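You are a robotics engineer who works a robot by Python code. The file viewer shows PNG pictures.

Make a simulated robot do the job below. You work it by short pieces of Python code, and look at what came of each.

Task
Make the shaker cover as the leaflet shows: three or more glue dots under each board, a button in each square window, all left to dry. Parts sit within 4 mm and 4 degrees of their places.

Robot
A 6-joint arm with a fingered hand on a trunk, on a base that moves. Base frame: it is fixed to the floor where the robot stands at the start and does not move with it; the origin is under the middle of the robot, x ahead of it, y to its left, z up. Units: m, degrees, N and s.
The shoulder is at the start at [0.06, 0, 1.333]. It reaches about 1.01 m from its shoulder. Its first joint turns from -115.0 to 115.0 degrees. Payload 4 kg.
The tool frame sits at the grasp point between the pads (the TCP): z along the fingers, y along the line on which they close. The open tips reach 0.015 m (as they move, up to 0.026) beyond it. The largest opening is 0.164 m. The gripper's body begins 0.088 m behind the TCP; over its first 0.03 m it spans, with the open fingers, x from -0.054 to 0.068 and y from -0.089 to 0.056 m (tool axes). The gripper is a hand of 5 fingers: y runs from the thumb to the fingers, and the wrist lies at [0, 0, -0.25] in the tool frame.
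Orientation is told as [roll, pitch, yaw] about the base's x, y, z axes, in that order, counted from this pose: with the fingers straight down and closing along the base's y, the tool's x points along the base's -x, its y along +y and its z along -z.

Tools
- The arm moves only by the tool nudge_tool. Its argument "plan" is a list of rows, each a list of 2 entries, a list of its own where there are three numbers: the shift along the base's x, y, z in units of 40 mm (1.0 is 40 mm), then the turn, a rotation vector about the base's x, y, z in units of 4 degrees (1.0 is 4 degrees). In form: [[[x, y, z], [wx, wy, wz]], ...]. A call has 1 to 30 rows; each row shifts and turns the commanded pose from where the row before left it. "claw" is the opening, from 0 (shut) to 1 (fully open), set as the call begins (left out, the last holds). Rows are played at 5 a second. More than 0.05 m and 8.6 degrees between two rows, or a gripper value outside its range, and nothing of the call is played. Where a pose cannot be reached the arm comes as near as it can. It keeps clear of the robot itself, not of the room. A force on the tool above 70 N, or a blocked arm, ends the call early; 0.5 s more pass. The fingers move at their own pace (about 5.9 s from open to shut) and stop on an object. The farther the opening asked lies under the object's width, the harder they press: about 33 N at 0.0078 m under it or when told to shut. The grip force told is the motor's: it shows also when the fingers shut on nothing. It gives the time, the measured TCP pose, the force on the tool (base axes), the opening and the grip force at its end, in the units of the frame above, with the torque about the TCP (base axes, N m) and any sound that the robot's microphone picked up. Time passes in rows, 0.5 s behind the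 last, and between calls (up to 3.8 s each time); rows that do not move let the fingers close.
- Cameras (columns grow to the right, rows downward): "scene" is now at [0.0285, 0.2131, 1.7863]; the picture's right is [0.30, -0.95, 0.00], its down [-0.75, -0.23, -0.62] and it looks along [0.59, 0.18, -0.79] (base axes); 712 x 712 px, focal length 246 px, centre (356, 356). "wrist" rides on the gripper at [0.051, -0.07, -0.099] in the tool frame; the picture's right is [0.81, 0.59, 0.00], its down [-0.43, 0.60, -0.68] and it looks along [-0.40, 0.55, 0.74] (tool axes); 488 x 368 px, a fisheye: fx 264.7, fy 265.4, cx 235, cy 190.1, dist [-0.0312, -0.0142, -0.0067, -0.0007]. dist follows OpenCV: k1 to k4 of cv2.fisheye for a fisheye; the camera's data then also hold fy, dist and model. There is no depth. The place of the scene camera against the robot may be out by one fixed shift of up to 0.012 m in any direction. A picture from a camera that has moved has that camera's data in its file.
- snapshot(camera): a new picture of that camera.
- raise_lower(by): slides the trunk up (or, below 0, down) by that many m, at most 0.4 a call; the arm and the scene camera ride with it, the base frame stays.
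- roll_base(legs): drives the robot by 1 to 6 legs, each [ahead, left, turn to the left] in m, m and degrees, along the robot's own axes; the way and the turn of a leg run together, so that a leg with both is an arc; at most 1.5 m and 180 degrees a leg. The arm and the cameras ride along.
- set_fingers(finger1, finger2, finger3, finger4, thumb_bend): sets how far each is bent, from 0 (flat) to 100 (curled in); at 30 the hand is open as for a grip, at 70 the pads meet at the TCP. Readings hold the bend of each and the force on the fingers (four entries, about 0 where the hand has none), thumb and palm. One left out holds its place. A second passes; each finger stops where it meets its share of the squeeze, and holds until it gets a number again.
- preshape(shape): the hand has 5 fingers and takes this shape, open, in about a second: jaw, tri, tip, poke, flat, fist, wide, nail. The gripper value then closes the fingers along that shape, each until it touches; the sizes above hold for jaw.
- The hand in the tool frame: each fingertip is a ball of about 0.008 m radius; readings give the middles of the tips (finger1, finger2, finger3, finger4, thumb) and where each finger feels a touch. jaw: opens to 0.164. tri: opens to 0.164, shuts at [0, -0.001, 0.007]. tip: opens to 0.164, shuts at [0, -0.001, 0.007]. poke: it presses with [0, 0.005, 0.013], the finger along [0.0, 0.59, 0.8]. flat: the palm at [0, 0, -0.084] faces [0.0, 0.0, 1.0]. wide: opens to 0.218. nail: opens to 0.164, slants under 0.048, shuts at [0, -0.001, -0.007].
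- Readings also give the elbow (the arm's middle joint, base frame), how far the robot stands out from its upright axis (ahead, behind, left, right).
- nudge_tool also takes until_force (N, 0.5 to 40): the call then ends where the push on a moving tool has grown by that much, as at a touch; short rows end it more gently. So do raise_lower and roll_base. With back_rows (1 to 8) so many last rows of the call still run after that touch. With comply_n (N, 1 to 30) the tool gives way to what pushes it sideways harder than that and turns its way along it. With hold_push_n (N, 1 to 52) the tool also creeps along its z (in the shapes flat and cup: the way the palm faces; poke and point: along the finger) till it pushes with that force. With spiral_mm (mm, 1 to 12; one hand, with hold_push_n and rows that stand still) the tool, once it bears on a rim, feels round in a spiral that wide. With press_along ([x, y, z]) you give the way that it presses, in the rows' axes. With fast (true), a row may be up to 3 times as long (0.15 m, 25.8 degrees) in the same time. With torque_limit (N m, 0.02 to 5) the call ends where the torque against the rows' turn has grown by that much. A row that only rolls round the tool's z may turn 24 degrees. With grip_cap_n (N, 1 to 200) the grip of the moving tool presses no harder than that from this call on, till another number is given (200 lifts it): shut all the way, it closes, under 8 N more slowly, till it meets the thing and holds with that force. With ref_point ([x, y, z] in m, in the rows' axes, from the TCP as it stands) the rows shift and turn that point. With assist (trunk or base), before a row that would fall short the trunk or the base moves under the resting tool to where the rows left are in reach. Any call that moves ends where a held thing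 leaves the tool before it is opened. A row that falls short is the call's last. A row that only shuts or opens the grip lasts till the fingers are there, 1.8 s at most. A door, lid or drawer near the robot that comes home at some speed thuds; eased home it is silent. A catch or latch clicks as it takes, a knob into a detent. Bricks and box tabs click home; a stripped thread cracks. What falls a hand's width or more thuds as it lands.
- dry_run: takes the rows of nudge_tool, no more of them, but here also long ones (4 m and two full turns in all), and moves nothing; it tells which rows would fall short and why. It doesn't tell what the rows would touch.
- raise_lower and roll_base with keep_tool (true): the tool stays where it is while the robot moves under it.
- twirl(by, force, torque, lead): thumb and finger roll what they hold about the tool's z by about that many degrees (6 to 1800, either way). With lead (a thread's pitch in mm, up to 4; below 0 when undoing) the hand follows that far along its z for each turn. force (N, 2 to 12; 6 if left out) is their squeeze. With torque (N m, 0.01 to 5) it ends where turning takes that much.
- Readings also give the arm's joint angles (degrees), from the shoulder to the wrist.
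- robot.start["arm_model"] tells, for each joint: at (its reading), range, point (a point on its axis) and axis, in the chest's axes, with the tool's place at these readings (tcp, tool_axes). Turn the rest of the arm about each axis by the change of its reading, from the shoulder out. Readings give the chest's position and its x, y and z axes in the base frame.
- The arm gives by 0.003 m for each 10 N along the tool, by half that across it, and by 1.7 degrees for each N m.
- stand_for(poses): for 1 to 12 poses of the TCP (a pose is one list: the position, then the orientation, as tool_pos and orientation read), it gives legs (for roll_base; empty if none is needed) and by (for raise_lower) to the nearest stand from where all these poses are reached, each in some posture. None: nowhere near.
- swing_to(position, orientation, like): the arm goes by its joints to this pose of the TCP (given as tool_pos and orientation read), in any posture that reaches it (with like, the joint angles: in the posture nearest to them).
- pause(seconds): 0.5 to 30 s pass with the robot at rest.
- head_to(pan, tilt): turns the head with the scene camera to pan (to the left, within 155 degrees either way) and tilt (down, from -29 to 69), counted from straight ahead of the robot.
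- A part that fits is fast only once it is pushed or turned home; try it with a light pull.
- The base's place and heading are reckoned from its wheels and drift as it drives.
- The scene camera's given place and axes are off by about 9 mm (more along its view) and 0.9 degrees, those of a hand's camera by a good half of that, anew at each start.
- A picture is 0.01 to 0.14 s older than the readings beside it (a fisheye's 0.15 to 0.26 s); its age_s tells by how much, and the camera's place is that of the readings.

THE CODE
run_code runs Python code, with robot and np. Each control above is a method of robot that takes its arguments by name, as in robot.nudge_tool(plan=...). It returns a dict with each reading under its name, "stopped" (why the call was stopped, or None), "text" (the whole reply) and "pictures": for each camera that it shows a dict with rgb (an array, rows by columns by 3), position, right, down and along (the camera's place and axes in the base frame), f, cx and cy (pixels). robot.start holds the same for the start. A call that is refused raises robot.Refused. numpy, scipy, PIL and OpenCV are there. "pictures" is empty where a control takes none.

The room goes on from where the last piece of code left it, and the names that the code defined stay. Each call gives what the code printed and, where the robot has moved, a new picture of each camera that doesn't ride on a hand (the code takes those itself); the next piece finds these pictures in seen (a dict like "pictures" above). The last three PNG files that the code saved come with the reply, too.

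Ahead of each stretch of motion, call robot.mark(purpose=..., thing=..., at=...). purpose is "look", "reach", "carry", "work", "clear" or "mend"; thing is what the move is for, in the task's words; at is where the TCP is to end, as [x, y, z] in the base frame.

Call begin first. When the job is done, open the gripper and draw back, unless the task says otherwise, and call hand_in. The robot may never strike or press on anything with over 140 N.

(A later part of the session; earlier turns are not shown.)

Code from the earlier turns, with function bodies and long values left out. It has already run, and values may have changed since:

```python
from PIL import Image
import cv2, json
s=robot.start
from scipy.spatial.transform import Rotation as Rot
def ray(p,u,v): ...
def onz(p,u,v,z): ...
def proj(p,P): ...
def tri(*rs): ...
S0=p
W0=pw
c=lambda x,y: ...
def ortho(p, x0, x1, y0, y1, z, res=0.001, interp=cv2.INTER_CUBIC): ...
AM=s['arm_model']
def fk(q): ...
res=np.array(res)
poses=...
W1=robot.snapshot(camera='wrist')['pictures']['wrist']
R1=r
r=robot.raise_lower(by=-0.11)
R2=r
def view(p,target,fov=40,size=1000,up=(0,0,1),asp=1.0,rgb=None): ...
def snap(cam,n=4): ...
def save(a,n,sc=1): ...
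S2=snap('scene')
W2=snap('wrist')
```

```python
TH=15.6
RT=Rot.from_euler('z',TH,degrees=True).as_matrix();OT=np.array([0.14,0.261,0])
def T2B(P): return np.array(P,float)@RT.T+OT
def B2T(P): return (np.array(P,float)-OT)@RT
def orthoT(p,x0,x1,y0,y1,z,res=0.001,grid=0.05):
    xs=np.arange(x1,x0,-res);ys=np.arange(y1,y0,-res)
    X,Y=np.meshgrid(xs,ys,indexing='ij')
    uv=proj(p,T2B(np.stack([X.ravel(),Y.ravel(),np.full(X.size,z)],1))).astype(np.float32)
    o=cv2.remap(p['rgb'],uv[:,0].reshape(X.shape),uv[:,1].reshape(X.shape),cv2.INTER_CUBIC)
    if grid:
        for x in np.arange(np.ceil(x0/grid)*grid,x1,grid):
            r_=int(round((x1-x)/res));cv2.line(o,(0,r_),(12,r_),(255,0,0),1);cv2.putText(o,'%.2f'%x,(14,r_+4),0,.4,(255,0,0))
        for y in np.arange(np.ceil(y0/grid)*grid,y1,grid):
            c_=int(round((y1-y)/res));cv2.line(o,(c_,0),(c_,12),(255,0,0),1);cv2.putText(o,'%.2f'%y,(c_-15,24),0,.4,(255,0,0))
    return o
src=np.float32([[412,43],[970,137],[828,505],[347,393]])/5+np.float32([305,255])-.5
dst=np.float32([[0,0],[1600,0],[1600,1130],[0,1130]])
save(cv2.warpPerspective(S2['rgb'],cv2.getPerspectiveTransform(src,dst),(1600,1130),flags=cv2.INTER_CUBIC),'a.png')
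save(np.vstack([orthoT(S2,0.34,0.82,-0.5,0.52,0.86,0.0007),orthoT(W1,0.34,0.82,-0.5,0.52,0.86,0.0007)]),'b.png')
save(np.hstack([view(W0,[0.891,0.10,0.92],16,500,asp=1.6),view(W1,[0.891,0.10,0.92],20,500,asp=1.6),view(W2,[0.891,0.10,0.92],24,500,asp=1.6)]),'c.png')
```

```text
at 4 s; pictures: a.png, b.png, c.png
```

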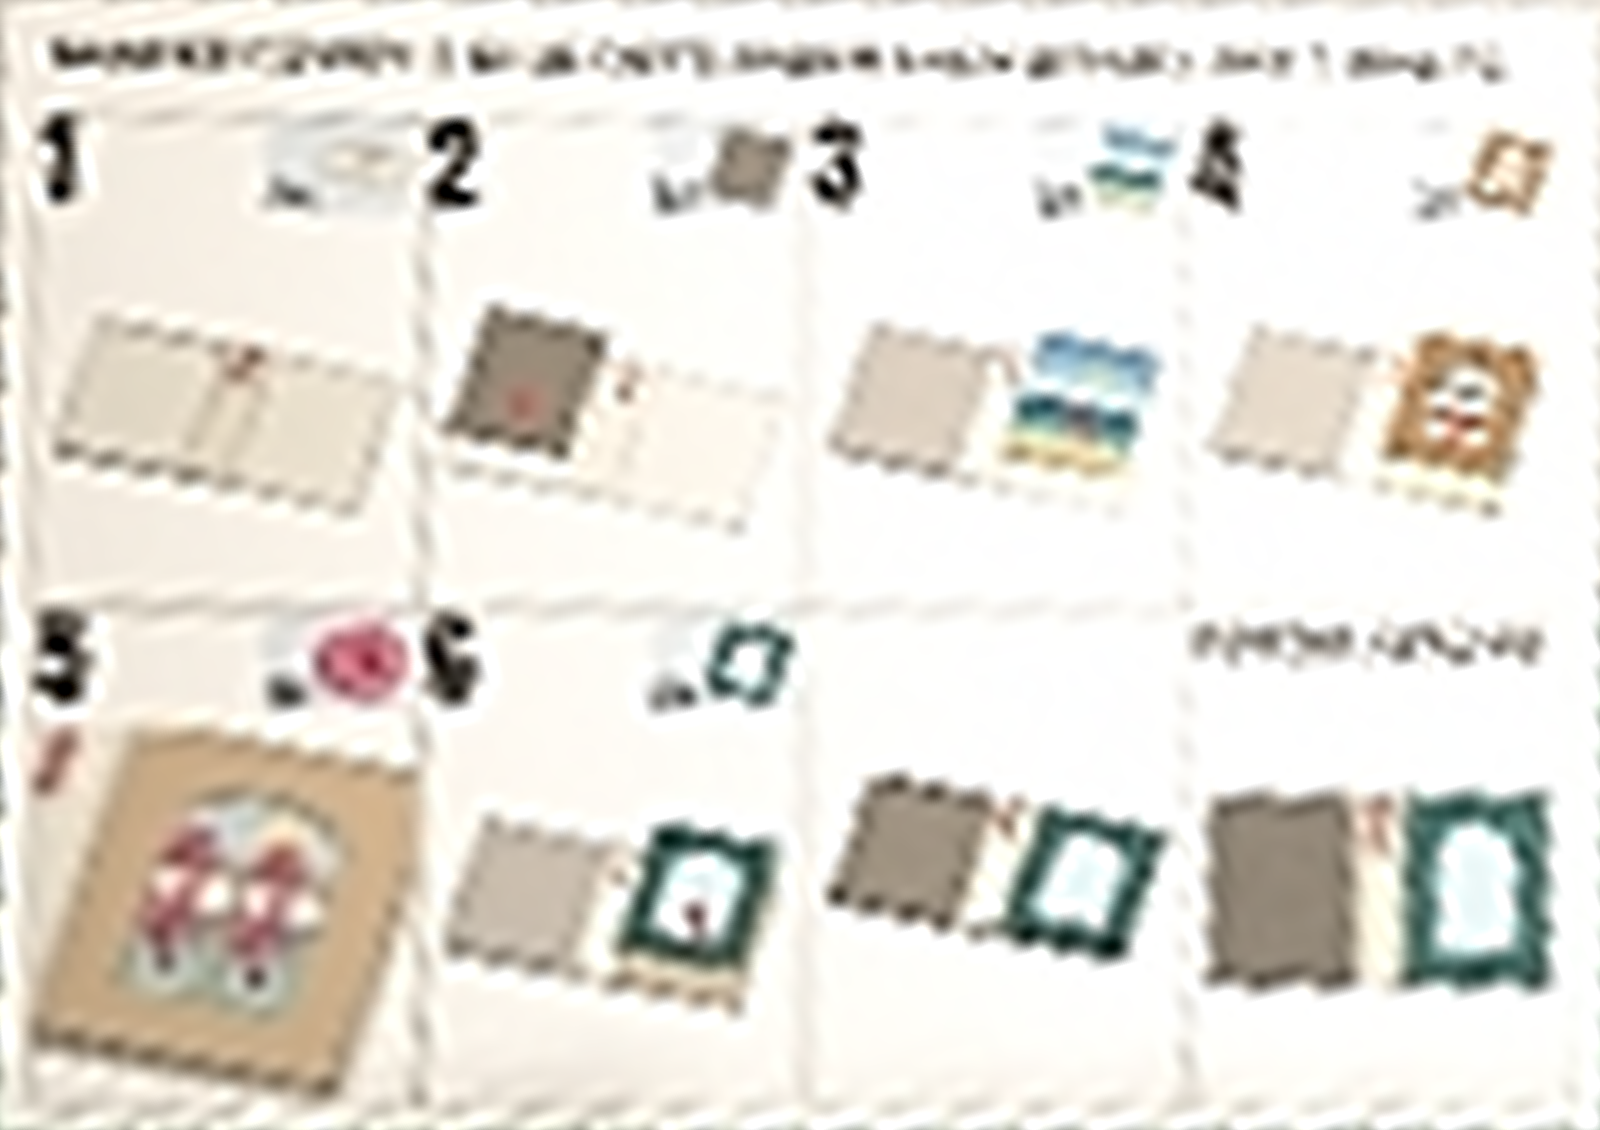

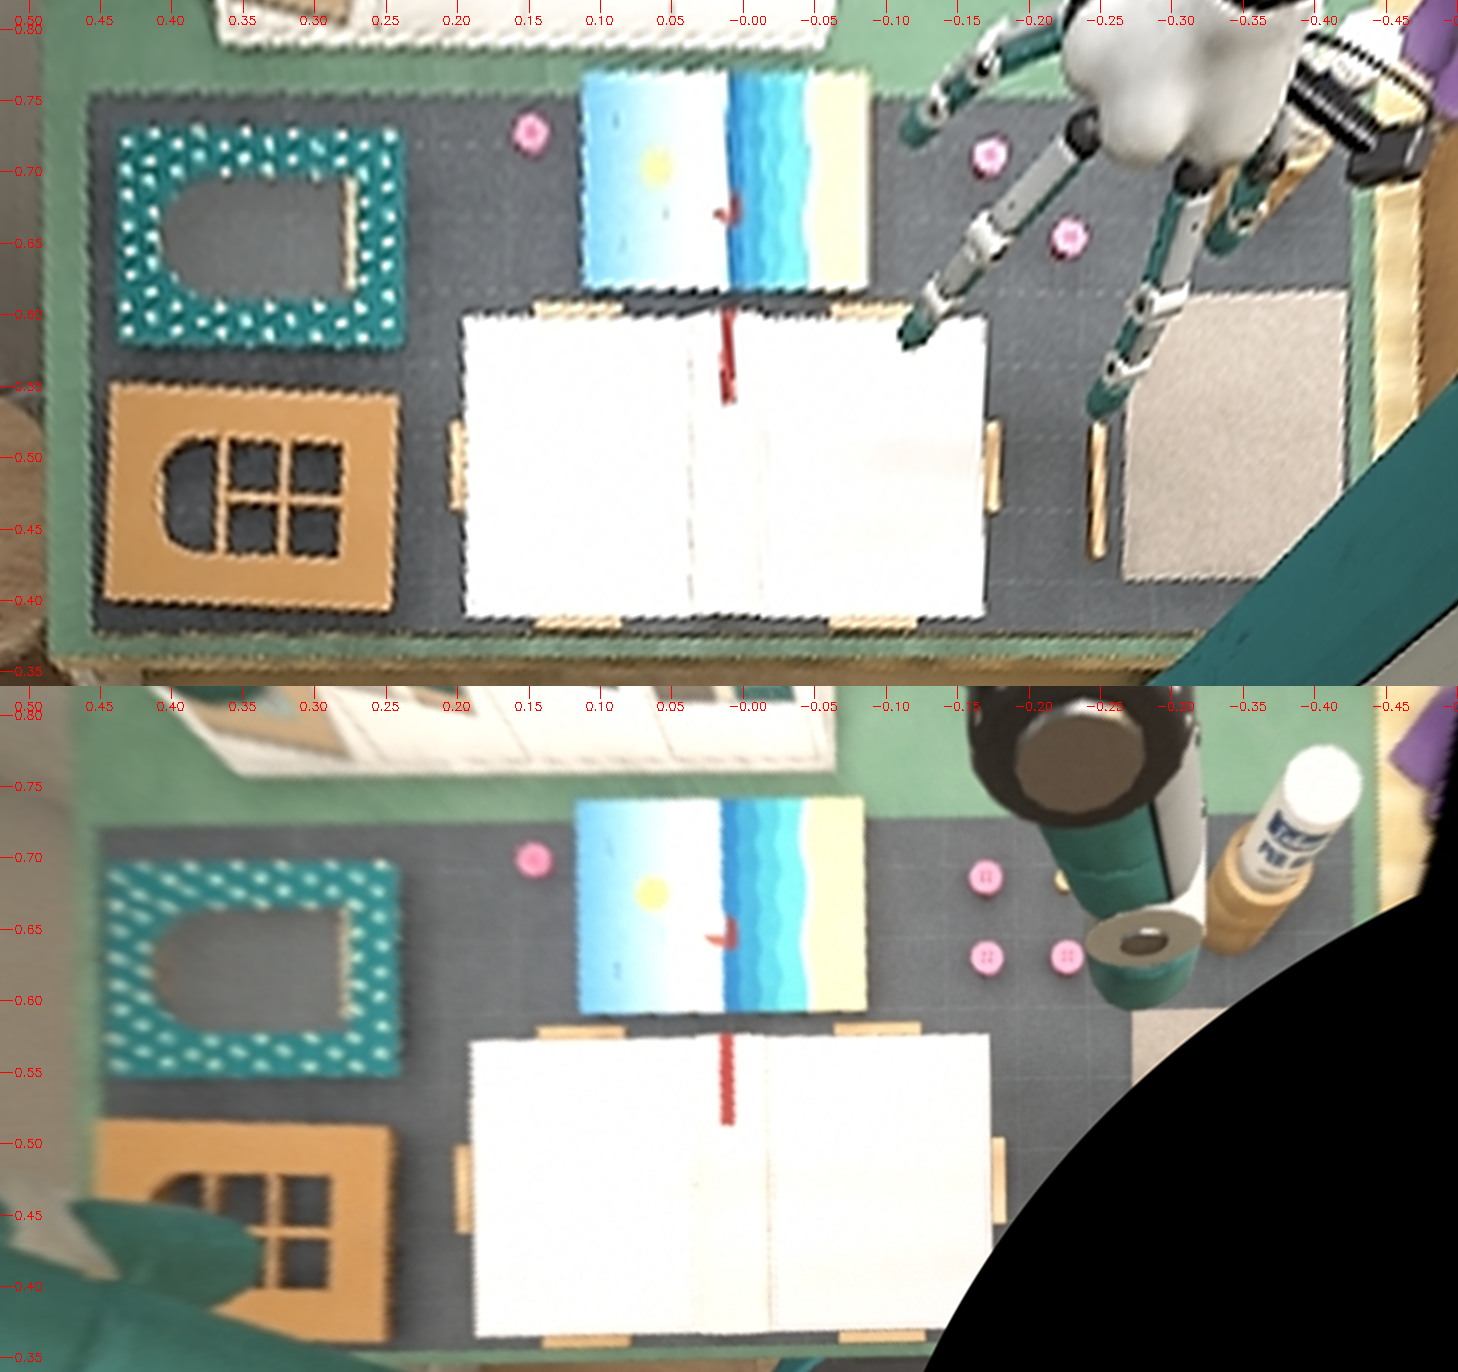

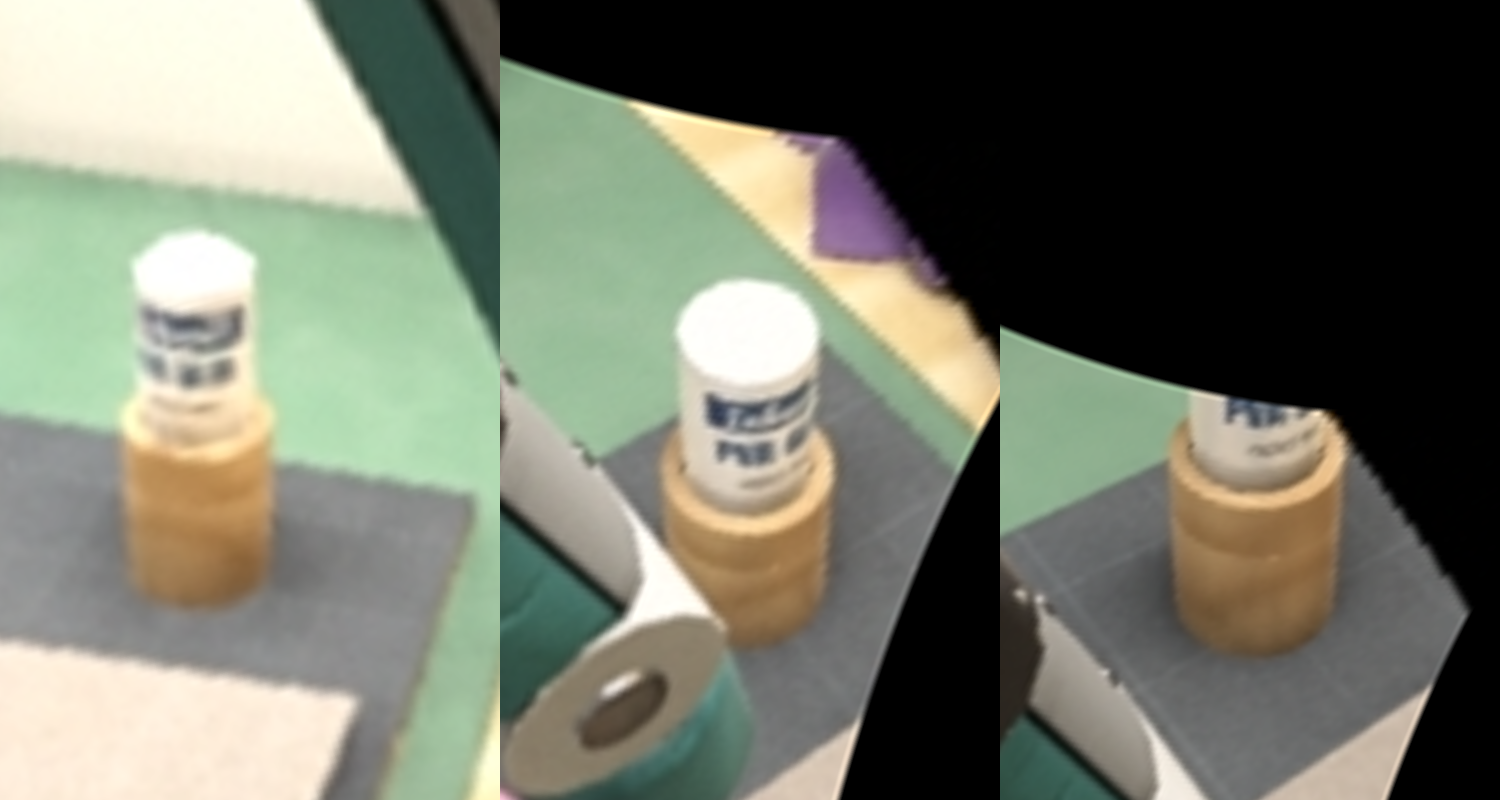

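```python
g=lambda a:(255*(a/255.)**0.7).astype(np.uint8)
save(np.vstack([g(view(W0,T2B([0.49,-0.33,0.86]),44,1300,asp=0.7))]),'a.png')
save(np.vstack([g(view(W1,T2B([0.55,0.3,0.86]),44,1300,asp=0.5)),g(view(W2,T2B([0.55,0.3,0.86]),44,1300,asp=0.5))]),'b.png')
save(np.vstack([g(view(W2,T2B([0.62,0.0,0.86]),55,1300,asp=0.8))]),'c.png')
```

```text
at 4 s; pictures: a.png, b.png, c.png
```

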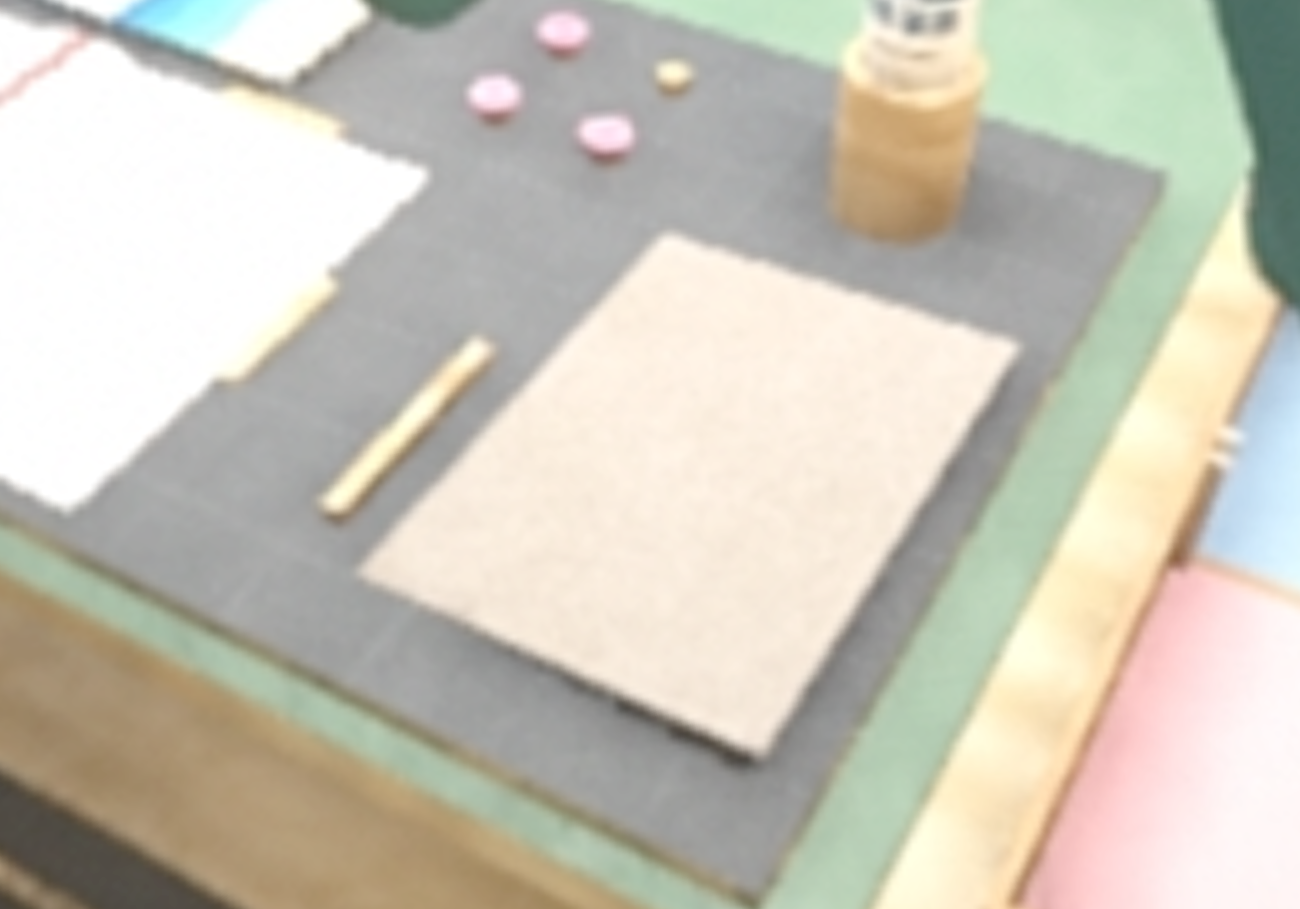

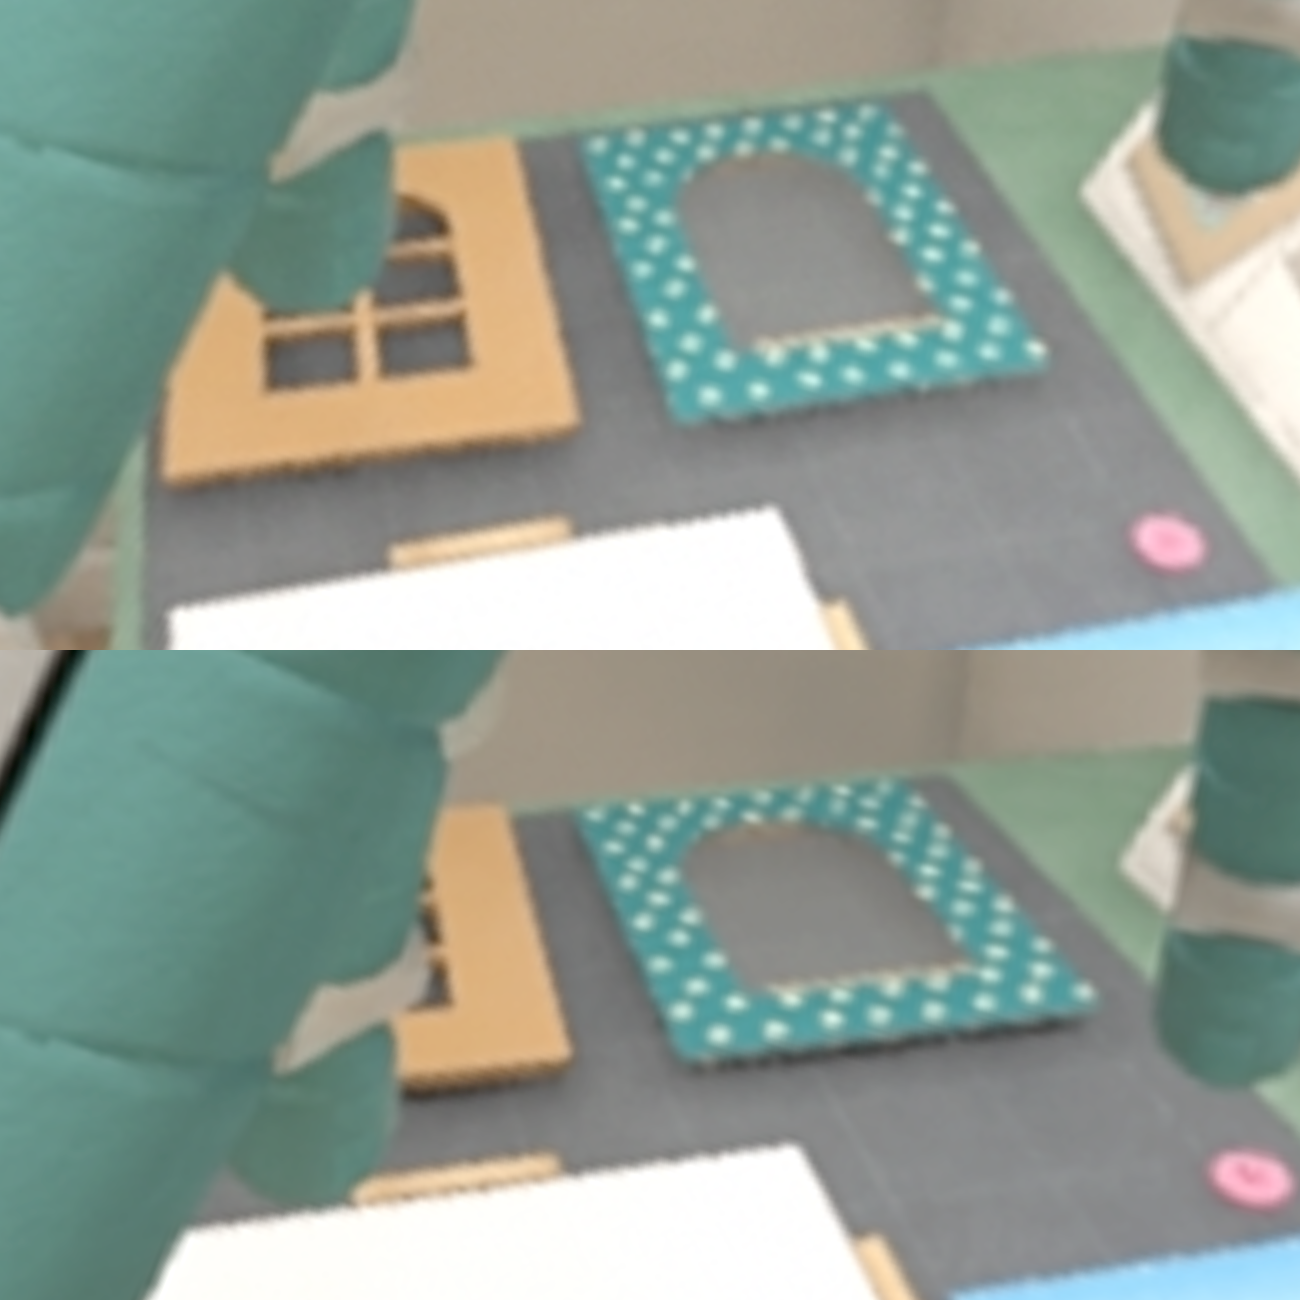

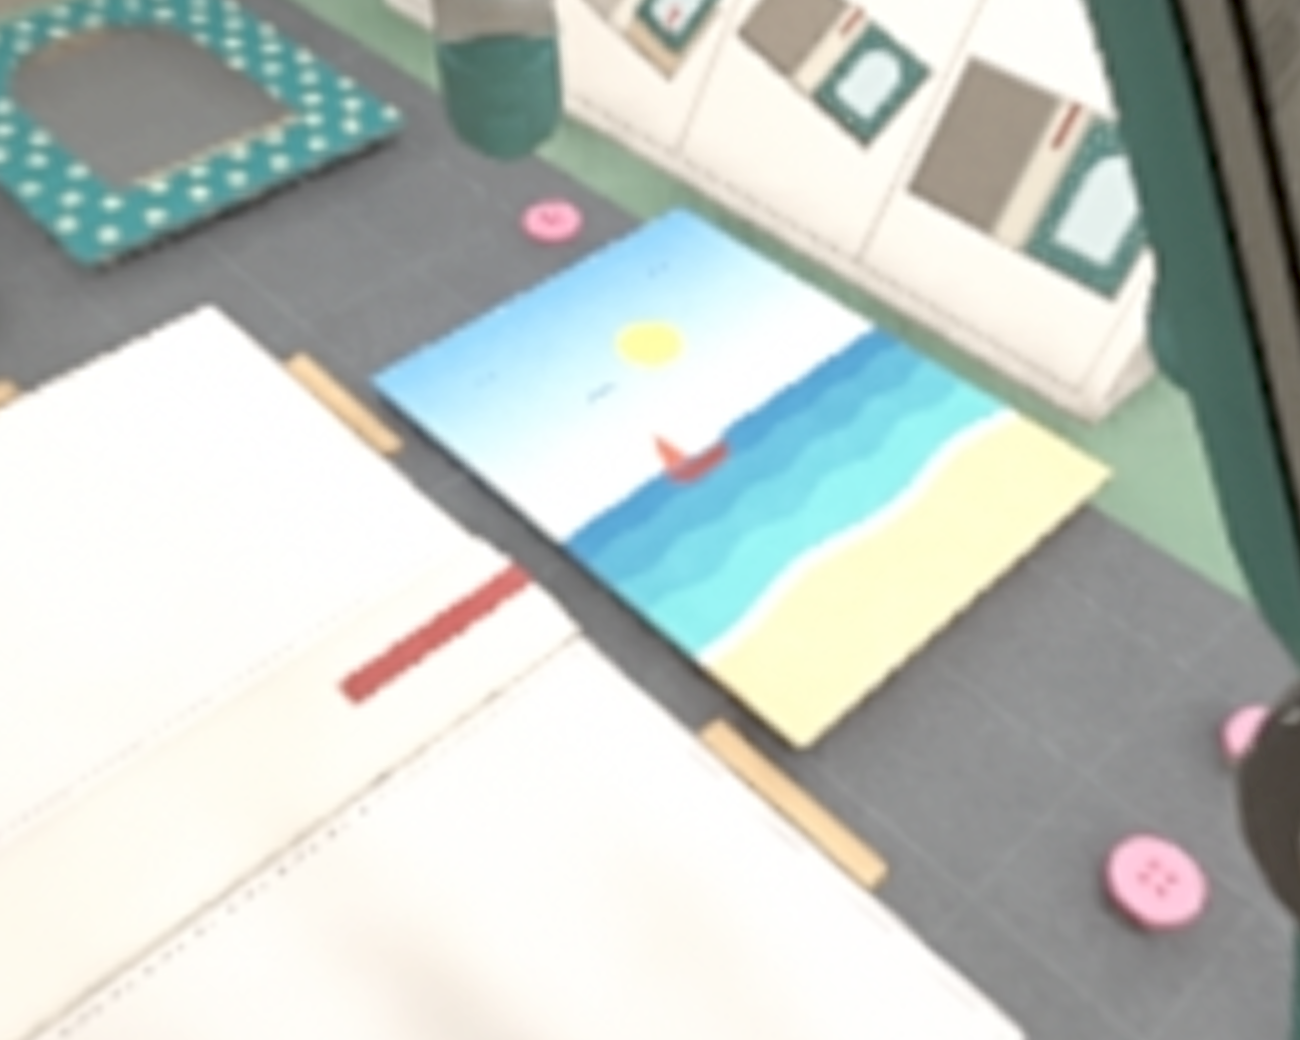

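```python
from scipy.spatial.transform import Slerp
R0T=np.diag([-1.,1,-1])
def Rtool(r): return Rot.from_euler('xyz',r['orientation'],degrees=True).as_matrix()@R0T   # tool->base
def RofT(yaw,rx=0,ry=0): return RT@Rot.from_rotvec(np.radians([rx,ry,0])).as_matrix()@Rot.from_euler('z',yaw,degrees=True).as_matrix()@R0T
last=R2
def poseT(r=None):
    r=r or last
    M=RT.T@Rtool(r)@R0T
    z=M[:,2];rv=np.cross([0,0,1],z);tl=Rot.from_rotvec(rv*np.arcsin(min(1,np.linalg.norm(rv)))/max(np.linalg.norm(rv),1e-9))
    yaw=np.degrees((tl.inv()*Rot.from_matrix(M)).as_rotvec()[2])
    if yaw>90: yaw-=360
    return B2T(r['tool_pos']),np.array([yaw,*np.degrees(tl.as_rotvec()[:2])])
def show(r=None):
    r=r or last;P,a=poseT(r)
    print('t',r['clock'],'P',P.round(4),'ang',a.round(1),'F',r['wrist_force'],'M',r['wrist_torque'],'open',r['opening'],'gf',r['gripper_force'],'ff',r['finger forces'],'bend',r['bend'],'stop',r['stopped'])
    ex=[l for l in r['text'].split('\n') if l.split(':')[0] not in s]
    if ex: print('  ',ex)
def mkrows(pts,ang=None,step=0.04,astep=8.0,blend=0.04,start=None,aspan=(0,1),nmin=2):
    P0,a0=start or poseT()
    a1=a0 if ang is None else np.array(list(np.atleast_1d(ang))+[0,0],float)[:3]
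    W=[P0]+[np.array(q,float) for q in pts];path=[W[0]]
    for i in range(1,len(W)-1):
        d0=W[i]-W[i-1];d1=W[i+1]-W[i];l0=np.linalg.norm(d0);l1=np.linalg.norm(d1)
        A=W[i]-d0/l0*min(blend,l0/2);B=W[i]+d1/l1*min(blend,l1/2)
        for t in np.linspace(0,1,12): path.append((1-t)**2*A+2*t*(1-t)*W[i]+t*t*B)
    path.append(W[-1]);path=np.array(path)
    sl=np.r_[0,np.cumsum(np.linalg.norm(np.diff(path,axis=0),axis=1)+1e-9)];L=sl[-1]
    for n in range(nmin,200):
        w=np.minimum(1,np.minimum((np.arange(n)+1)/2.5,(n-np.arange(n))/3.0));u=np.r_[0,np.cumsum(w)]/w.sum()
        Ps=np.stack([np.interp(u*L,sl,path[:,k]) for k in range(3)],1)
        ua=np.clip((u-aspan[0])/(aspan[1]-aspan[0]),0,1)
        Rs=[RofT(*(a0+(a1-a0)*x)) for x in ua]
        dP=np.diff(Ps,axis=0)@RT.T;dR=np.array([np.degrees(Rot.from_matrix(Rs[i+1]@Rs[i].T).as_rotvec()) for i in range(n)])
        if np.linalg.norm(dP,axis=1).max()<=step and np.linalg.norm(dR,axis=1).max()<=astep: break
    return [[(a/0.04).tolist(),(b/4).tolist()] for a,b in zip(dP,dR)]
Z=[[0,0,0],[0,0,0]]
def play(rows,quiet=False,**kw):
    global last
    for i in range(0,len(rows),30):
        last=robot.nudge_tool(plan=rows[i:i+30],**kw)
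        if last['stopped']: break
    if not quiet: show()
    return last
def go(pts,ang=None,step=0.04,astep=8.0,blend=0.04,aspan=(0,1),tail=0,nmin=2,**kw):
    return play(mkrows(pts,ang,step,astep,blend,aspan=aspan,nmin=nmin)+[Z]*tail,**kw)
def mark(pu,th,P): robot.mark(purpose=pu,thing=th,at=T2B(P).round(4).tolist())
WS={'W0':(W0,s),'W1':(W1,R1),'W2':(W2,R2)}
def wsnap(name,f='w.png',sc=2.5):
    p=snap('wrist');WS[name]=(p,last)
    if f: save(p['rgb'],f,sc)
    return p
mark('reach','glue bottle',[0.66,-0.35,0.96])
go([[0.52,-0.31,1.03]],-54)
W3=wsnap('W3')
save(view(W3,T2B([0.66,-0.35,0.92]),28,900,asp=1.2),'c.png')
print(last['pictures'].keys())
```

```text
t 7.3 P [ 0.5187 -0.3101  1.0305] ang [-53.8  -0.4   0.1] F [0.5, 0.2, -0.3] M [0.0, 0.02, 0.05] open 0.1642 gf 0.1 ff [0.0, 0.0, 0.0, 0.0, 0.0, 0.1] bend [30.0, 30.0, 30.0, 30.0, 30.0] stop None
   ["joints allow a turn about the tool's z of: [240.0, -100.0]"]
dict_keys([])
at 7 s; pictures: scene, w.png, c.png
```

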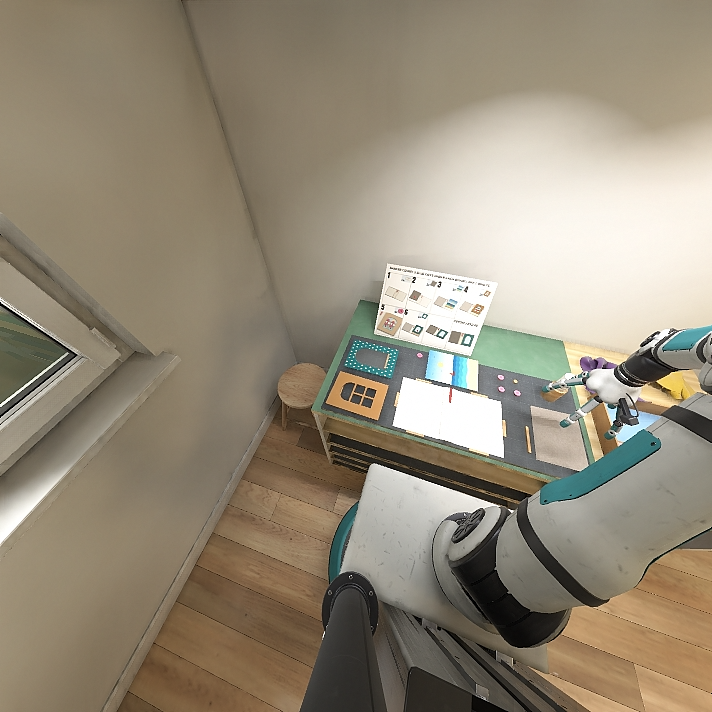

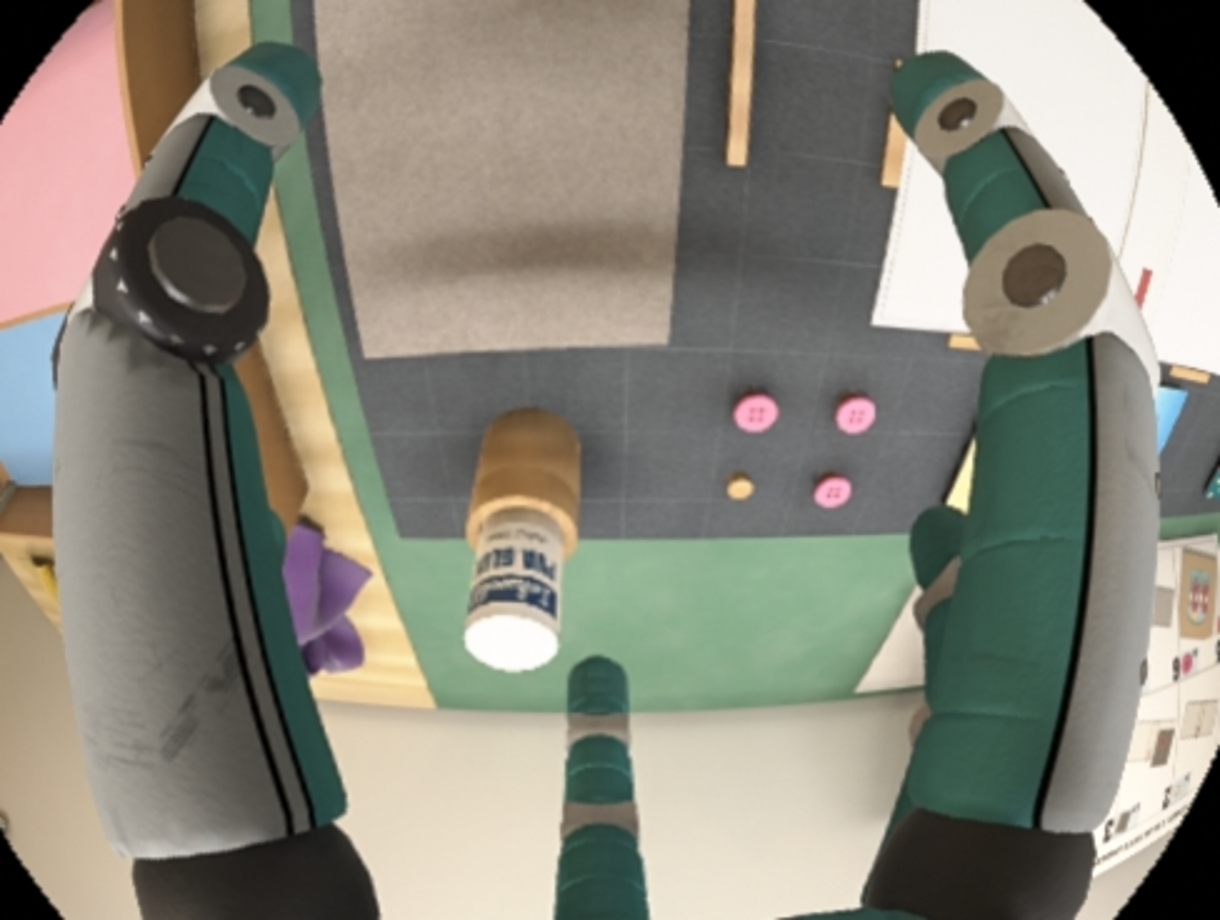

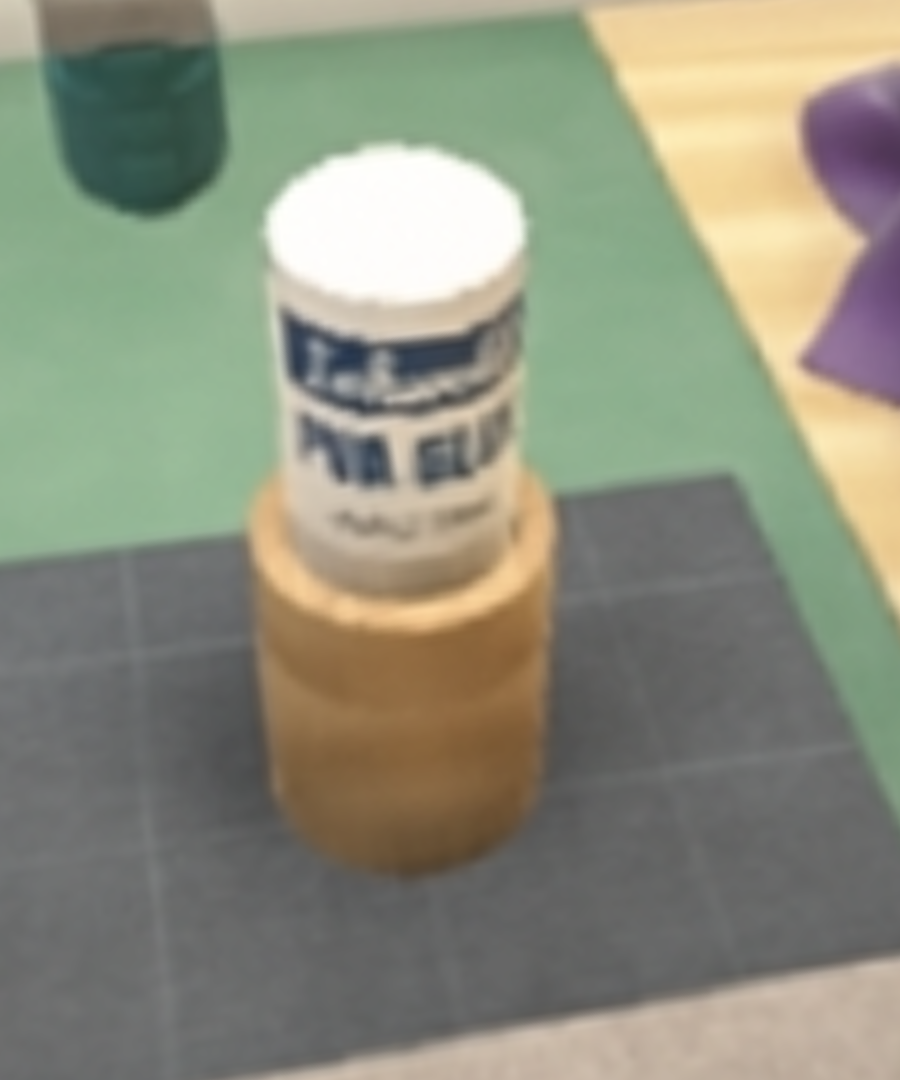

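```python
from scipy.optimize import least_squares
from scipy.ndimage import map_coordinates
S3=snap('scene')
IM={'W1':W1,'W2':W2,'W3':W3,'S3':S3}
PR={};SG={}
def par(n,v,sg): PR[n]=np.array(v,float);SG[n]=(np.array(v,float),np.broadcast_to(np.array(sg,float),np.shape(v)).copy())
par('cW',[0]*7,[.005]*3+[.6]*3+[.003]);par('cS',[0]*7,[.012]*3+[1.]*3+[.003])
def cam(n,Q=None):
    Q=Q or PR;p=IM[n];k=Q['c'+n[0]]
    M=np.stack([p['right'],p['down'],p['along']],1);u_,_,v_=np.linalg.svd(M);M=u_@v_
    o=p['position']+M@k[:3];M=M@Rot.from_rotvec(np.radians(k[3:6])).as_matrix()
    if 'e'+n in Q: e=Q['e'+n];o=o+e[:3];M=Rot.from_rotvec(np.radians(e[3:])).as_matrix()@M
    q=dict(p);q.update(position=o,right=M[:,0],down=M[:,1],along=M[:,2],f=p['f']*(1+k[6]))
    if 'fy' in p:q['fy']=p['fy']*(1+k[6])
    return q
def addim(n,p): IM[n]=p;par('e'+n,[0]*6,[.0005]*3+[.12]*3)
for n in list(IM): addim(n,IM[n])
def rectpts(k,uv):  # k: x,y,z,yaw,rx,ry,L,Wd ; uv in [-.5,.5]
    M=Rot.from_rotvec(np.radians([k[4],k[5],0])).as_matrix()@Rot.from_euler('z',k[3],degrees=True).as_matrix()
    uv=np.atleast_2d(uv);return k[:3]+np.c_[uv[:,0]*k[6],uv[:,1]*k[7],np.zeros(len(uv))]@M.T
def shp(n,uv,Q=None):
    k=(Q or PR)[n]
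    if len(k)==8: return rectpts(k,uv)
    uv=np.atleast_2d(uv);return k[:3]+np.c_[uv*k[3],np.zeros(len(uv))]
par('cover',[.47,.008,.853,0,0,0,.21,.36],[.05,.05,.05,5,.01,.01,.02,.02])
par('pic',[.655,.012,.865,90,0,0,.2,.15],[.05,.05,.05,5,.01,.01,.01,.01])
par('teal',[.62,.335,.865,90,0,0,.2,.15],[.05,.05,.05,5,.01,.01,.01,.01])
par('orange',[.44,.34,.868,88,0,0,.2,.15],[.05,.05,.05,5,.01,.01,.01,.01])
par('grey',[.495,-.345,.858,0,-5,0,.2,.15],[.05,.05,.05,5,5,.5,.01,.01])
par('mat',[.54,.01,.85,0,0,0,.38,.89],[.05,.05,.05,5,.01,.01,.03,.03])
for n,v in dict(bA=[.63,-.225,.862],bB=[.63,-.17,.862],bC=[.685,-.17,.862],bD=[.7,.147,.854],peg=[.685,-.225,.858]).items(): par(n,v+[.011 if n!='peg' else .007],[.05,.05,.05,.003])
PT=[]
def pt(im,sc,L):
    for o,uv,px in L: PT.append((im,o,np.array(uv,float),np.array(px)/sc-.5))
O=(0,0)
pt('W1',2,[('bA',O,(253,114)),('bB',O,(298,160)),('bC',O,(256,201)),('bD',O,(463,417)),('cover',(.5,-.5),(346,118)),('cover',(.5,.5),(584,390)),('cover',(-.5,.5),(752,299)),('pic',(-.5,.5),(397,206)),('pic',(-.5,-.5),(284,299)),('pic',(.5,-.5),(420,416)),('pic',(.5,.5),(531,355)),('teal',(-.5,.5),(623,408)),('teal',(-.5,-.5),(514,462)),('teal',(.5,-.5),(585,528)),('orange',(-.5,-.5),(655,397)),('orange',(-.5,.5),(769,341))])
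pt('W2',2,[('bB',O,(247,215)),('bD',O,(462,499)),('cover',(.5,-.5),(305,159)),('cover',(.5,.5),(601,473)),('pic',(-.5,.5),(377,273)),('pic',(-.5,-.5),(245,377)),('pic',(.5,-.5),(409,501)),('pic',(.5,.5),(542,439)),('teal',(-.5,.5),(642,489)),('teal',(-.5,-.5),(520,541))])
pt('W3',2.5,[('bA',O,(755,413)),('bB',O,(855,414)),('bC',O,(832,492)),('peg',O,(740,489)),('cover',(.5,-.5),(872,324)),('grey',(.5,.5),(668,343)),('grey',(.5,-.5),(365,358)),('mat',(.5,-.5),(401,537)),('pic',(.5,.5),(1188,391))])
f5=lambda x,y:(x+1525,y+1275)
pt('S3',5,[('bB',O,f5(1061,690)) ,('bD',O,f5(574,500)),('cover',(.5,.5),f5(491,610)),('cover',(-.5,.5),f5(440,855)),('cover',(-.5,-.5),f5(997,1016)),('cover',(.5,-.5),f5(984,731)),('pic',(.5,.5),f5(602,613)),('pic',(.5,-.5),f5(623,476)),('pic',(-.5,-.5),f5(868,528)),('pic',(-.5,.5),f5(864,680)),('teal',(.5,-.5),f5(246,424)),('teal',(.5,.5),f5(191,555)),('teal',(-.5,.5),f5(435,617)),('teal',(-.5,-.5),f5(470,471)),('orange',(.5,-.5),f5(177,581)),('orange',(.5,.5),f5(104,741)),('orange',(-.5,.5),f5(367,826)),('orange',(-.5,-.5),f5(419,650)),('grey',(-.5,.5),f5(1158,1023)),('mat',(.5,.5),f5(234,401)),('mat',(-.5,.5),f5(80,768))])
PT[[i for i,x in enumerate(PT) if x[0]=='S3'][0]]=('S3','bA',np.zeros(2),np.array(f5(1061,690))/5-.5)
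ED={};EXTRA=[]
def solve(free=None,verbose=True,ptsig=0.8):
    names=[n for n in (free or PR)];sz=[len(PR[n]) for n in names];ix=np.r_[0,np.cumsum(sz)]
    sg=np.concatenate([SG[n][1] for n in names]);m0=np.concatenate([SG[n][0] for n in names]);x0=np.concatenate([PR[n] for n in names])
    act=lambda im,o: o in names or 'e'+im in names or 'c'+im[0] in names
    pts=[x for x in PT if act(x[0],x[1])];eds={k:v for k,v in ED.items() if act(*k) and len(v[0])}
    ims=set(x[0] for x in pts)|set(k[0] for k in eds)
    def res(x,rep=False):
        Q=dict(PR);xx=x*sg+m0
        for i,n in enumerate(names): Q[n]=xx[ix[i]:ix[i+1]]
        C={n:cam(n,Q) for n in ims};out=[]
        for im,o,uv,px in pts: out.append((proj(C[im],T2B(shp(o,uv,Q)))[0]-px)/ptsig)
        for (im,o),(uv,px,nr) in eds.items():
            e=((proj(C[im],T2B(shp(o,uv,Q)))-px)*nr).sum(1)
            if rep: print('   ',im,o,len(e),'mean %.2f sd %.2f'%(np.median(e),1.48*np.median(abs(e-np.median(e)))))
            out.append(e/0.7)
        out=np.concatenate(out);out=np.sign(out)*np.sqrt(2*np.log1p(out**2/2)) if ED else out
        return np.concatenate([out,x]+[np.atleast_1d(f(Q)) for f in EXTRA])
    so=least_squares(res,(x0-m0)/sg,x_scale='jac',max_nfev=30);xx=so.x*sg+m0
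    sd=np.sqrt(np.diag(np.linalg.inv(so.jac.T@so.jac)))*sg
    for i,n in enumerate(names):
        PR[n]=xx[ix[i]:ix[i+1]]
        if verbose and (n[0]!='e' or verbose>1): print(n,PR[n].round(4),'+-',sd[ix[i]:ix[i+1]].round(4))
    if verbose>1: res(so.x,True)
np.set_printoptions(suppress=True,linewidth=200)
solve()
```

```text
cW [-0.0028  0.0023  0.0015  0.3854 -0.3324 -0.06   -0.0005] +- [0.0026 0.0037 0.0037 0.2854 0.4011 0.3676 0.0028]
cS [ 0.0022  0.0059  0.0013 -1.0144  0.0936 -0.538   0.0001] +- [0.0083 0.0082 0.0074 0.4633 0.4956 0.4408 0.003 ]
cover [ 0.4757  0.003   0.8582  0.8335 -0.     -0.0001  0.2056  0.3608] +- [0.0035 0.0029 0.0062 0.5031 0.01   0.01   0.0024 0.0037]
pic [ 0.6672  0.0075  0.8656 90.8714 -0.     -0.      0.1958  0.1454] +- [0.0048 0.0039 0.0061 0.529  0.01   0.01   0.0023 0.002 ]
teal [ 0.6226  0.3267  0.8656 90.6224 -0.     -0.0001  0.1943  0.1453] +- [0.006  0.006  0.0065 0.7123 0.01   0.01   0.0031 0.0023]
orange [ 0.444   0.3296  0.8703 88.6373 -0.     -0.      0.1948  0.1433] +- [0.0053 0.0056 0.0066 0.7831 0.01   0.01   0.0033 0.0024]
grey [ 0.5014 -0.3516  0.8594 -0.0132 -4.2419  0.015   0.1975  0.1489] +- [0.0073 0.0061 0.0127 1.8261 2.9775 0.4979 0.004  0.0071]
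mat [ 0.5504  0.0019  0.8514  1.0325 -0.      0.      0.3709  0.886 ] +- [0.0177 0.0044 0.0235 0.6259 0.01   0.01   0.0126 0.0189]
bA [ 0.6331 -0.231   0.8648  0.011 ] +- [0.005 0.003 0.007 0.003]
bB [ 0.6317 -0.1759  0.8662  0.011 ] +- [0.0049 0.003  0.0068 0.003 ]
bC [ 0.6871 -0.1748  0.8661  0.011 ] +- [0.0059 0.0036 0.0073 0.003 ]
bD [0.7036 0.1413 0.858  0.011 ] +- [0.0059 0.0055 0.0069 0.003 ]
peg [ 0.69   -0.2298  0.8613  0.007 ] +- [0.0336 0.0116 0.0356 0.003 ]
at 7 s; pictures: none, as the robot has not moved
```

```python
MASK={}
def mkmask(polys,sc=2.5):
    m=np.zeros((368,488),np.uint8);cv2.circle(m,(235,190),262,1,-1)
    for P in polys: cv2.fillPoly(m,[np.round(np.array(P)/sc).astype(np.int32)],0)
    m=cv2.erode(m,np.ones((7,7),np.uint8));m[:3]=0;m[-3:]=0;m[:,:3]=0;m[:,-3:]=0
    return m
M30=mkmask([[(245,42),(300,40),(325,80),(312,135),(275,175),(260,235),(272,300),(240,370),(270,490),(287,530),(348,800),(385,920),(130,920),(100,830),(48,520),(50,350),(100,225),(205,80)],
 [(888,80),(915,48),(975,52),(1010,105),(1075,205),(1115,260),(1162,360),(1165,560),(1120,810),(1090,920),(860,920),(905,715),(915,590),(905,530),(920,505),(965,505),(980,350),(960,290),(972,235),(940,160)],
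 [(565,680),(580,653),(615,653),(632,680),(652,920),(552,920)]])
for n in('W1','W2','W3'):MASK[n]=M30
def edges(im,o,rng=3.0,minc=25,N=50,sides=(0,1,2,3),arc=None):
    p=cam(im);k=PR[o]
    if len(k)==8:
        t=np.linspace(-.47,.47,N);h=np.full(N,.5)
        UV=[np.c_[h,t],np.c_[t,h],np.c_[-h,t],np.c_[t,-h]];NO=[(1,0),(0,1),(-1,0),(0,-1)]
        uv=np.vstack([UV[i] for i in sides]);no=np.vstack([np.tile(NO[i],(N,1)) for i in sides]).astype(float)
        if o=='cover':
            a=abs(uv[:,1]*.36);b=abs(uv[:,0]*.206)
            keep=np.where(no[:,0]!=0,((a>.03)&(a<.066))|(a>.14),b>.036);uv=uv[keep];no=no[keep]
    else:
        t=np.linspace(0,2*np.pi,20,endpoint=False) if arc is None else np.radians(np.linspace(*arc,16));uv=np.c_[np.cos(t),np.sin(t)];no=uv.copy()
    f=lambda q:proj(p,T2B(shp(o,q)))
    px=f(uv);tg=f(uv+1e-3*no[:,::-1]*[1,-1])-px;nr=tg[:,::-1]*[1,-1];nr/=np.linalg.norm(nr,axis=1,keepdims=True)+1e-12
    nr*=np.sign(((f(uv+1e-3*no)-px)*nr).sum(1))[:,None]
    img=p['rgb'].astype(float);H,Wd=img.shape[:2];d=np.arange(-rng-1.5,rng+1.51,.25);out=[]
    for i in range(len(uv)):
        u,v=px[i]
        if not(4<u<Wd-5 and 4<v<H-5):continue
        if im in MASK and not MASK[im][int(round(v)),int(round(u))]:continue
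        pr=0
        for sft in(-1,0,1):
            q=px[i]+d[:,None]*nr[i]+sft*nr[i,::-1]*[1,-1]*(1 if len(k)==8 else .4)
            pr=pr+np.stack([map_coordinates(img[...,c_],[q[:,1],q[:,0]],order=1,mode='nearest') for c_ in range(3)],1)/3
        gr=np.linalg.norm(pr[4:]-pr[:-4],axis=1);dd=d[2:-2];j=4+np.argmax(gr[4:-4])
        if gr[j]<minc or j==4 or j==len(gr)-5:continue
        w=np.maximum(gr[j-4:j+5]-.5*gr[j],0);e=(w*dd[j-4:j+5]).sum()/w.sum()
        out.append((uv[i],px[i]+e*nr[i],nr[i]))
    ED[(im,o)]=tuple(np.array([x[j] for x in out]) for j in range(3))
def overlay(im,objs,f,sc=3,crop=None):
    p=cam(im);a=np.array(Image.fromarray(p['rgb']).resize((p['rgb'].shape[1]*sc,p['rgb'].shape[0]*sc),Image.BICUBIC))
    for o in objs:
        if len(PR[o])==8:
            t=np.linspace(-.5,.5,40);h=np.full(40,.5);uv=np.vstack([np.c_[h,t],np.c_[t,h],np.c_[-h,t],np.c_[t,-h]])
        else: t=np.linspace(0,6.283,24);uv=np.c_[np.cos(t),np.sin(t)]
        for q in proj(p,T2B(shp(o,uv))): cv2.circle(a,tuple(np.round((q+.5)*sc-.5).astype(int).tolist()),1,(255,0,0),-1)
        if (im,o) in ED:
            for q in ED[(im,o)][1]: cv2.circle(a,tuple(np.round((q+.5)*sc-.5).astype(int).tolist()),1,(0,0,255),-1)
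    if crop: a=a[crop[1]*sc:crop[3]*sc,crop[0]*sc:crop[2]*sc]
    save(a,f)
X,e=tri(ray(cam('W3'),512/2.5-.5,643/2.5-.5),ray(cam('W1'),66/2-.5,92/2-.5));print(B2T(X),e)
par('btop',list(B2T(X))+[.017],[.05,.05,.05,.005])
X=B2T(X);par('hold',[X[0],X[1],.915,.023],[.05,.05,.05,.005])
for it in range(2):
    for im in IM:
        for o in['cover','pic','teal','orange','grey']:
            if im=='S3' and o=='grey': edges(im,o,sides=(1,))
            else: edges(im,o,N=30 if im=='S3' else 50)
        edges(im,'mat',sides=(0,1,3) if im!='S3' else (0,1),minc=15,N=60)
    MASK['W1']=M30.copy();MASK['W1'][25:65,20:50]=1
    edges('W3','btop',minc=10);edges('W1','btop',minc=10)
    solve(verbose=2 if it else 0)
overlay('W3',['cover','pic','grey','mat','btop','hold','bA','bB','bC'],'a.png');overlay('W1',['cover','pic','grey','mat','teal','orange','btop','hold'],'b.png')
```

```text
[ 0.66170346 -0.34533621  0.98250183] [0.0007675666667317382, 0.0007675666667318917]
cW [-0.0017  0.002   0.0005  0.5528 -0.3388 -0.0629  0.0025] +- [0.0013 0.0032 0.0034 0.1104 0.3143 0.3369 0.0017]
cS [ 0.0053  0.0084  0.0058 -0.9903  0.2539 -0.6574 -0.0003] +- [0.0043 0.005  0.0056 0.208  0.3414 0.3769 0.0029]
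eW1 [-0.0002 -0.0005  0.0003 -0.0684 -0.0495 -0.0787] +- [0.0004 0.0004 0.0005 0.0831 0.0828 0.0754]
eW2 [ 0.0002  0.0006 -0.0002  0.066   0.0457  0.0135] +- [0.0004 0.0004 0.0004 0.0803 0.0855 0.0753]
eW3 [-0.     -0.     -0.0002 -0.0131  0.0189  0.058 ] +- [0.0005 0.0005 0.0005 0.0978 0.0939 0.0831]
eS3 [ 0.     -0.     -0.     -0.0151  0.0073  0.0052] +- [0.0005 0.0005 0.0005 0.1192 0.1192 0.1193]
cover [ 0.474   0.0004  0.8619  0.7168 -0.0008 -0.      0.2045  0.3578] +- [0.0024 0.002  0.0049 0.4523 0.01   0.01   0.0012 0.002 ]
pic [ 0.6635  0.0043  0.8688 90.7287  0.0002  0.      0.1945  0.1455] +- [0.003  0.0031 0.0049 0.4552 0.01   0.01   0.0011 0.0009]
teal [ 0.6233  0.3222  0.8628 90.2426  0.0011 -0.0002  0.1822  0.1459] +- [0.0049 0.0041 0.005  0.479  0.01   0.01   0.0013 0.001 ]
orange [ 0.4436  0.3241  0.8717 88.3516 -0.0003  0.0001  0.1934  0.1448] +- [0.0046 0.0035 0.0049 0.4668 0.01   0.01   0.0013 0.001 ]
grey [ 0.4971 -0.3485  0.8679 -0.2805 -4.5244  0.0148  0.1947  0.1444] +- [0.0023 0.0019 0.0049 0.4638 0.3737 0.3056 0.0027 0.0011]
mat [ 0.5466 -0.0001  0.8566  0.8409 -0.0004  0.0003  0.369   0.874 ] +- [0.0031 0.0024 0.005  0.4542 0.01   0.01   0.0037 0.0054]
bA [ 0.6285 -0.2313  0.8695  0.011 ] +- [0.0029 0.0027 0.0056 0.003 ]
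bB [ 0.6283 -0.1763  0.8689  0.011 ] +- [0.0029 0.0027 0.0058 0.003 ]
bC [ 0.6829 -0.1755  0.8688  0.011 ] +- [0.0038 0.0033 0.0061 0.003 ]
bD [0.6993 0.1366 0.8606 0.011 ] +- [0.0046 0.0047 0.0059 0.003 ]
peg [ 0.6887 -0.2284  0.8604  0.007 ] +- [0.0334 0.0115 0.0357 0.003 ]
btop [ 0.6592 -0.3444  0.9841  0.0193] +- [0.0026 0.0029 0.0047 0.0002]
hold [ 0.6617 -0.3453  0.915   0.023 ] +- [0.05  0.05  0.05  0.005]
    W1 cover 87 mean -0.01 sd 0.13
    W1 pic 200 mean 0.01 sd 0.13
    W1 teal 182 mean -0.18 sd 1.52
    W1 orange 113 mean -0.03 sd 0.11
    W1 grey 19 mean -0.01 sd 0.07
    W1 mat 74 mean 0.03 sd 0.42
    W2 cover 70 mean 0.01 sd 0.07
    W2 pic 200 mean -0.02 sd 0.09
    W2 teal 173 mean -0.29 sd 0.47
    W2 orange 65 mean 0.07 sd 0.04
    W2 grey 23 mean 0.02 sd 0.03
    W2 mat 52 mean -0.01 sd 0.96
    W3 cover 24 mean -0.01 sd 0.14
    W3 pic 23 mean -0.01 sd 0.14
    W3 teal 5 mean 0.82 sd 0.79
    W3 grey 124 mean -0.01 sd 0.18
    W3 mat 65 mean 0.00 sd 0.13
    S3 cover 64 mean -0.06 sd 0.11
    S3 pic 109 mean -0.01 sd 0.15
    S3 teal 113 mean 0.96 sd 1.13
    S3 orange 120 mean -0.03 sd 0.07
    S3 grey 50 mean -0.01 sd 0.22
    S3 mat 102 mean -0.04 sd 0.19
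    W3 btop 20 mean -0.11 sd 0.37
    W1 btop 17 mean 0.07 sd 0.17
at 7 s; pictures: a.png, b.png
```

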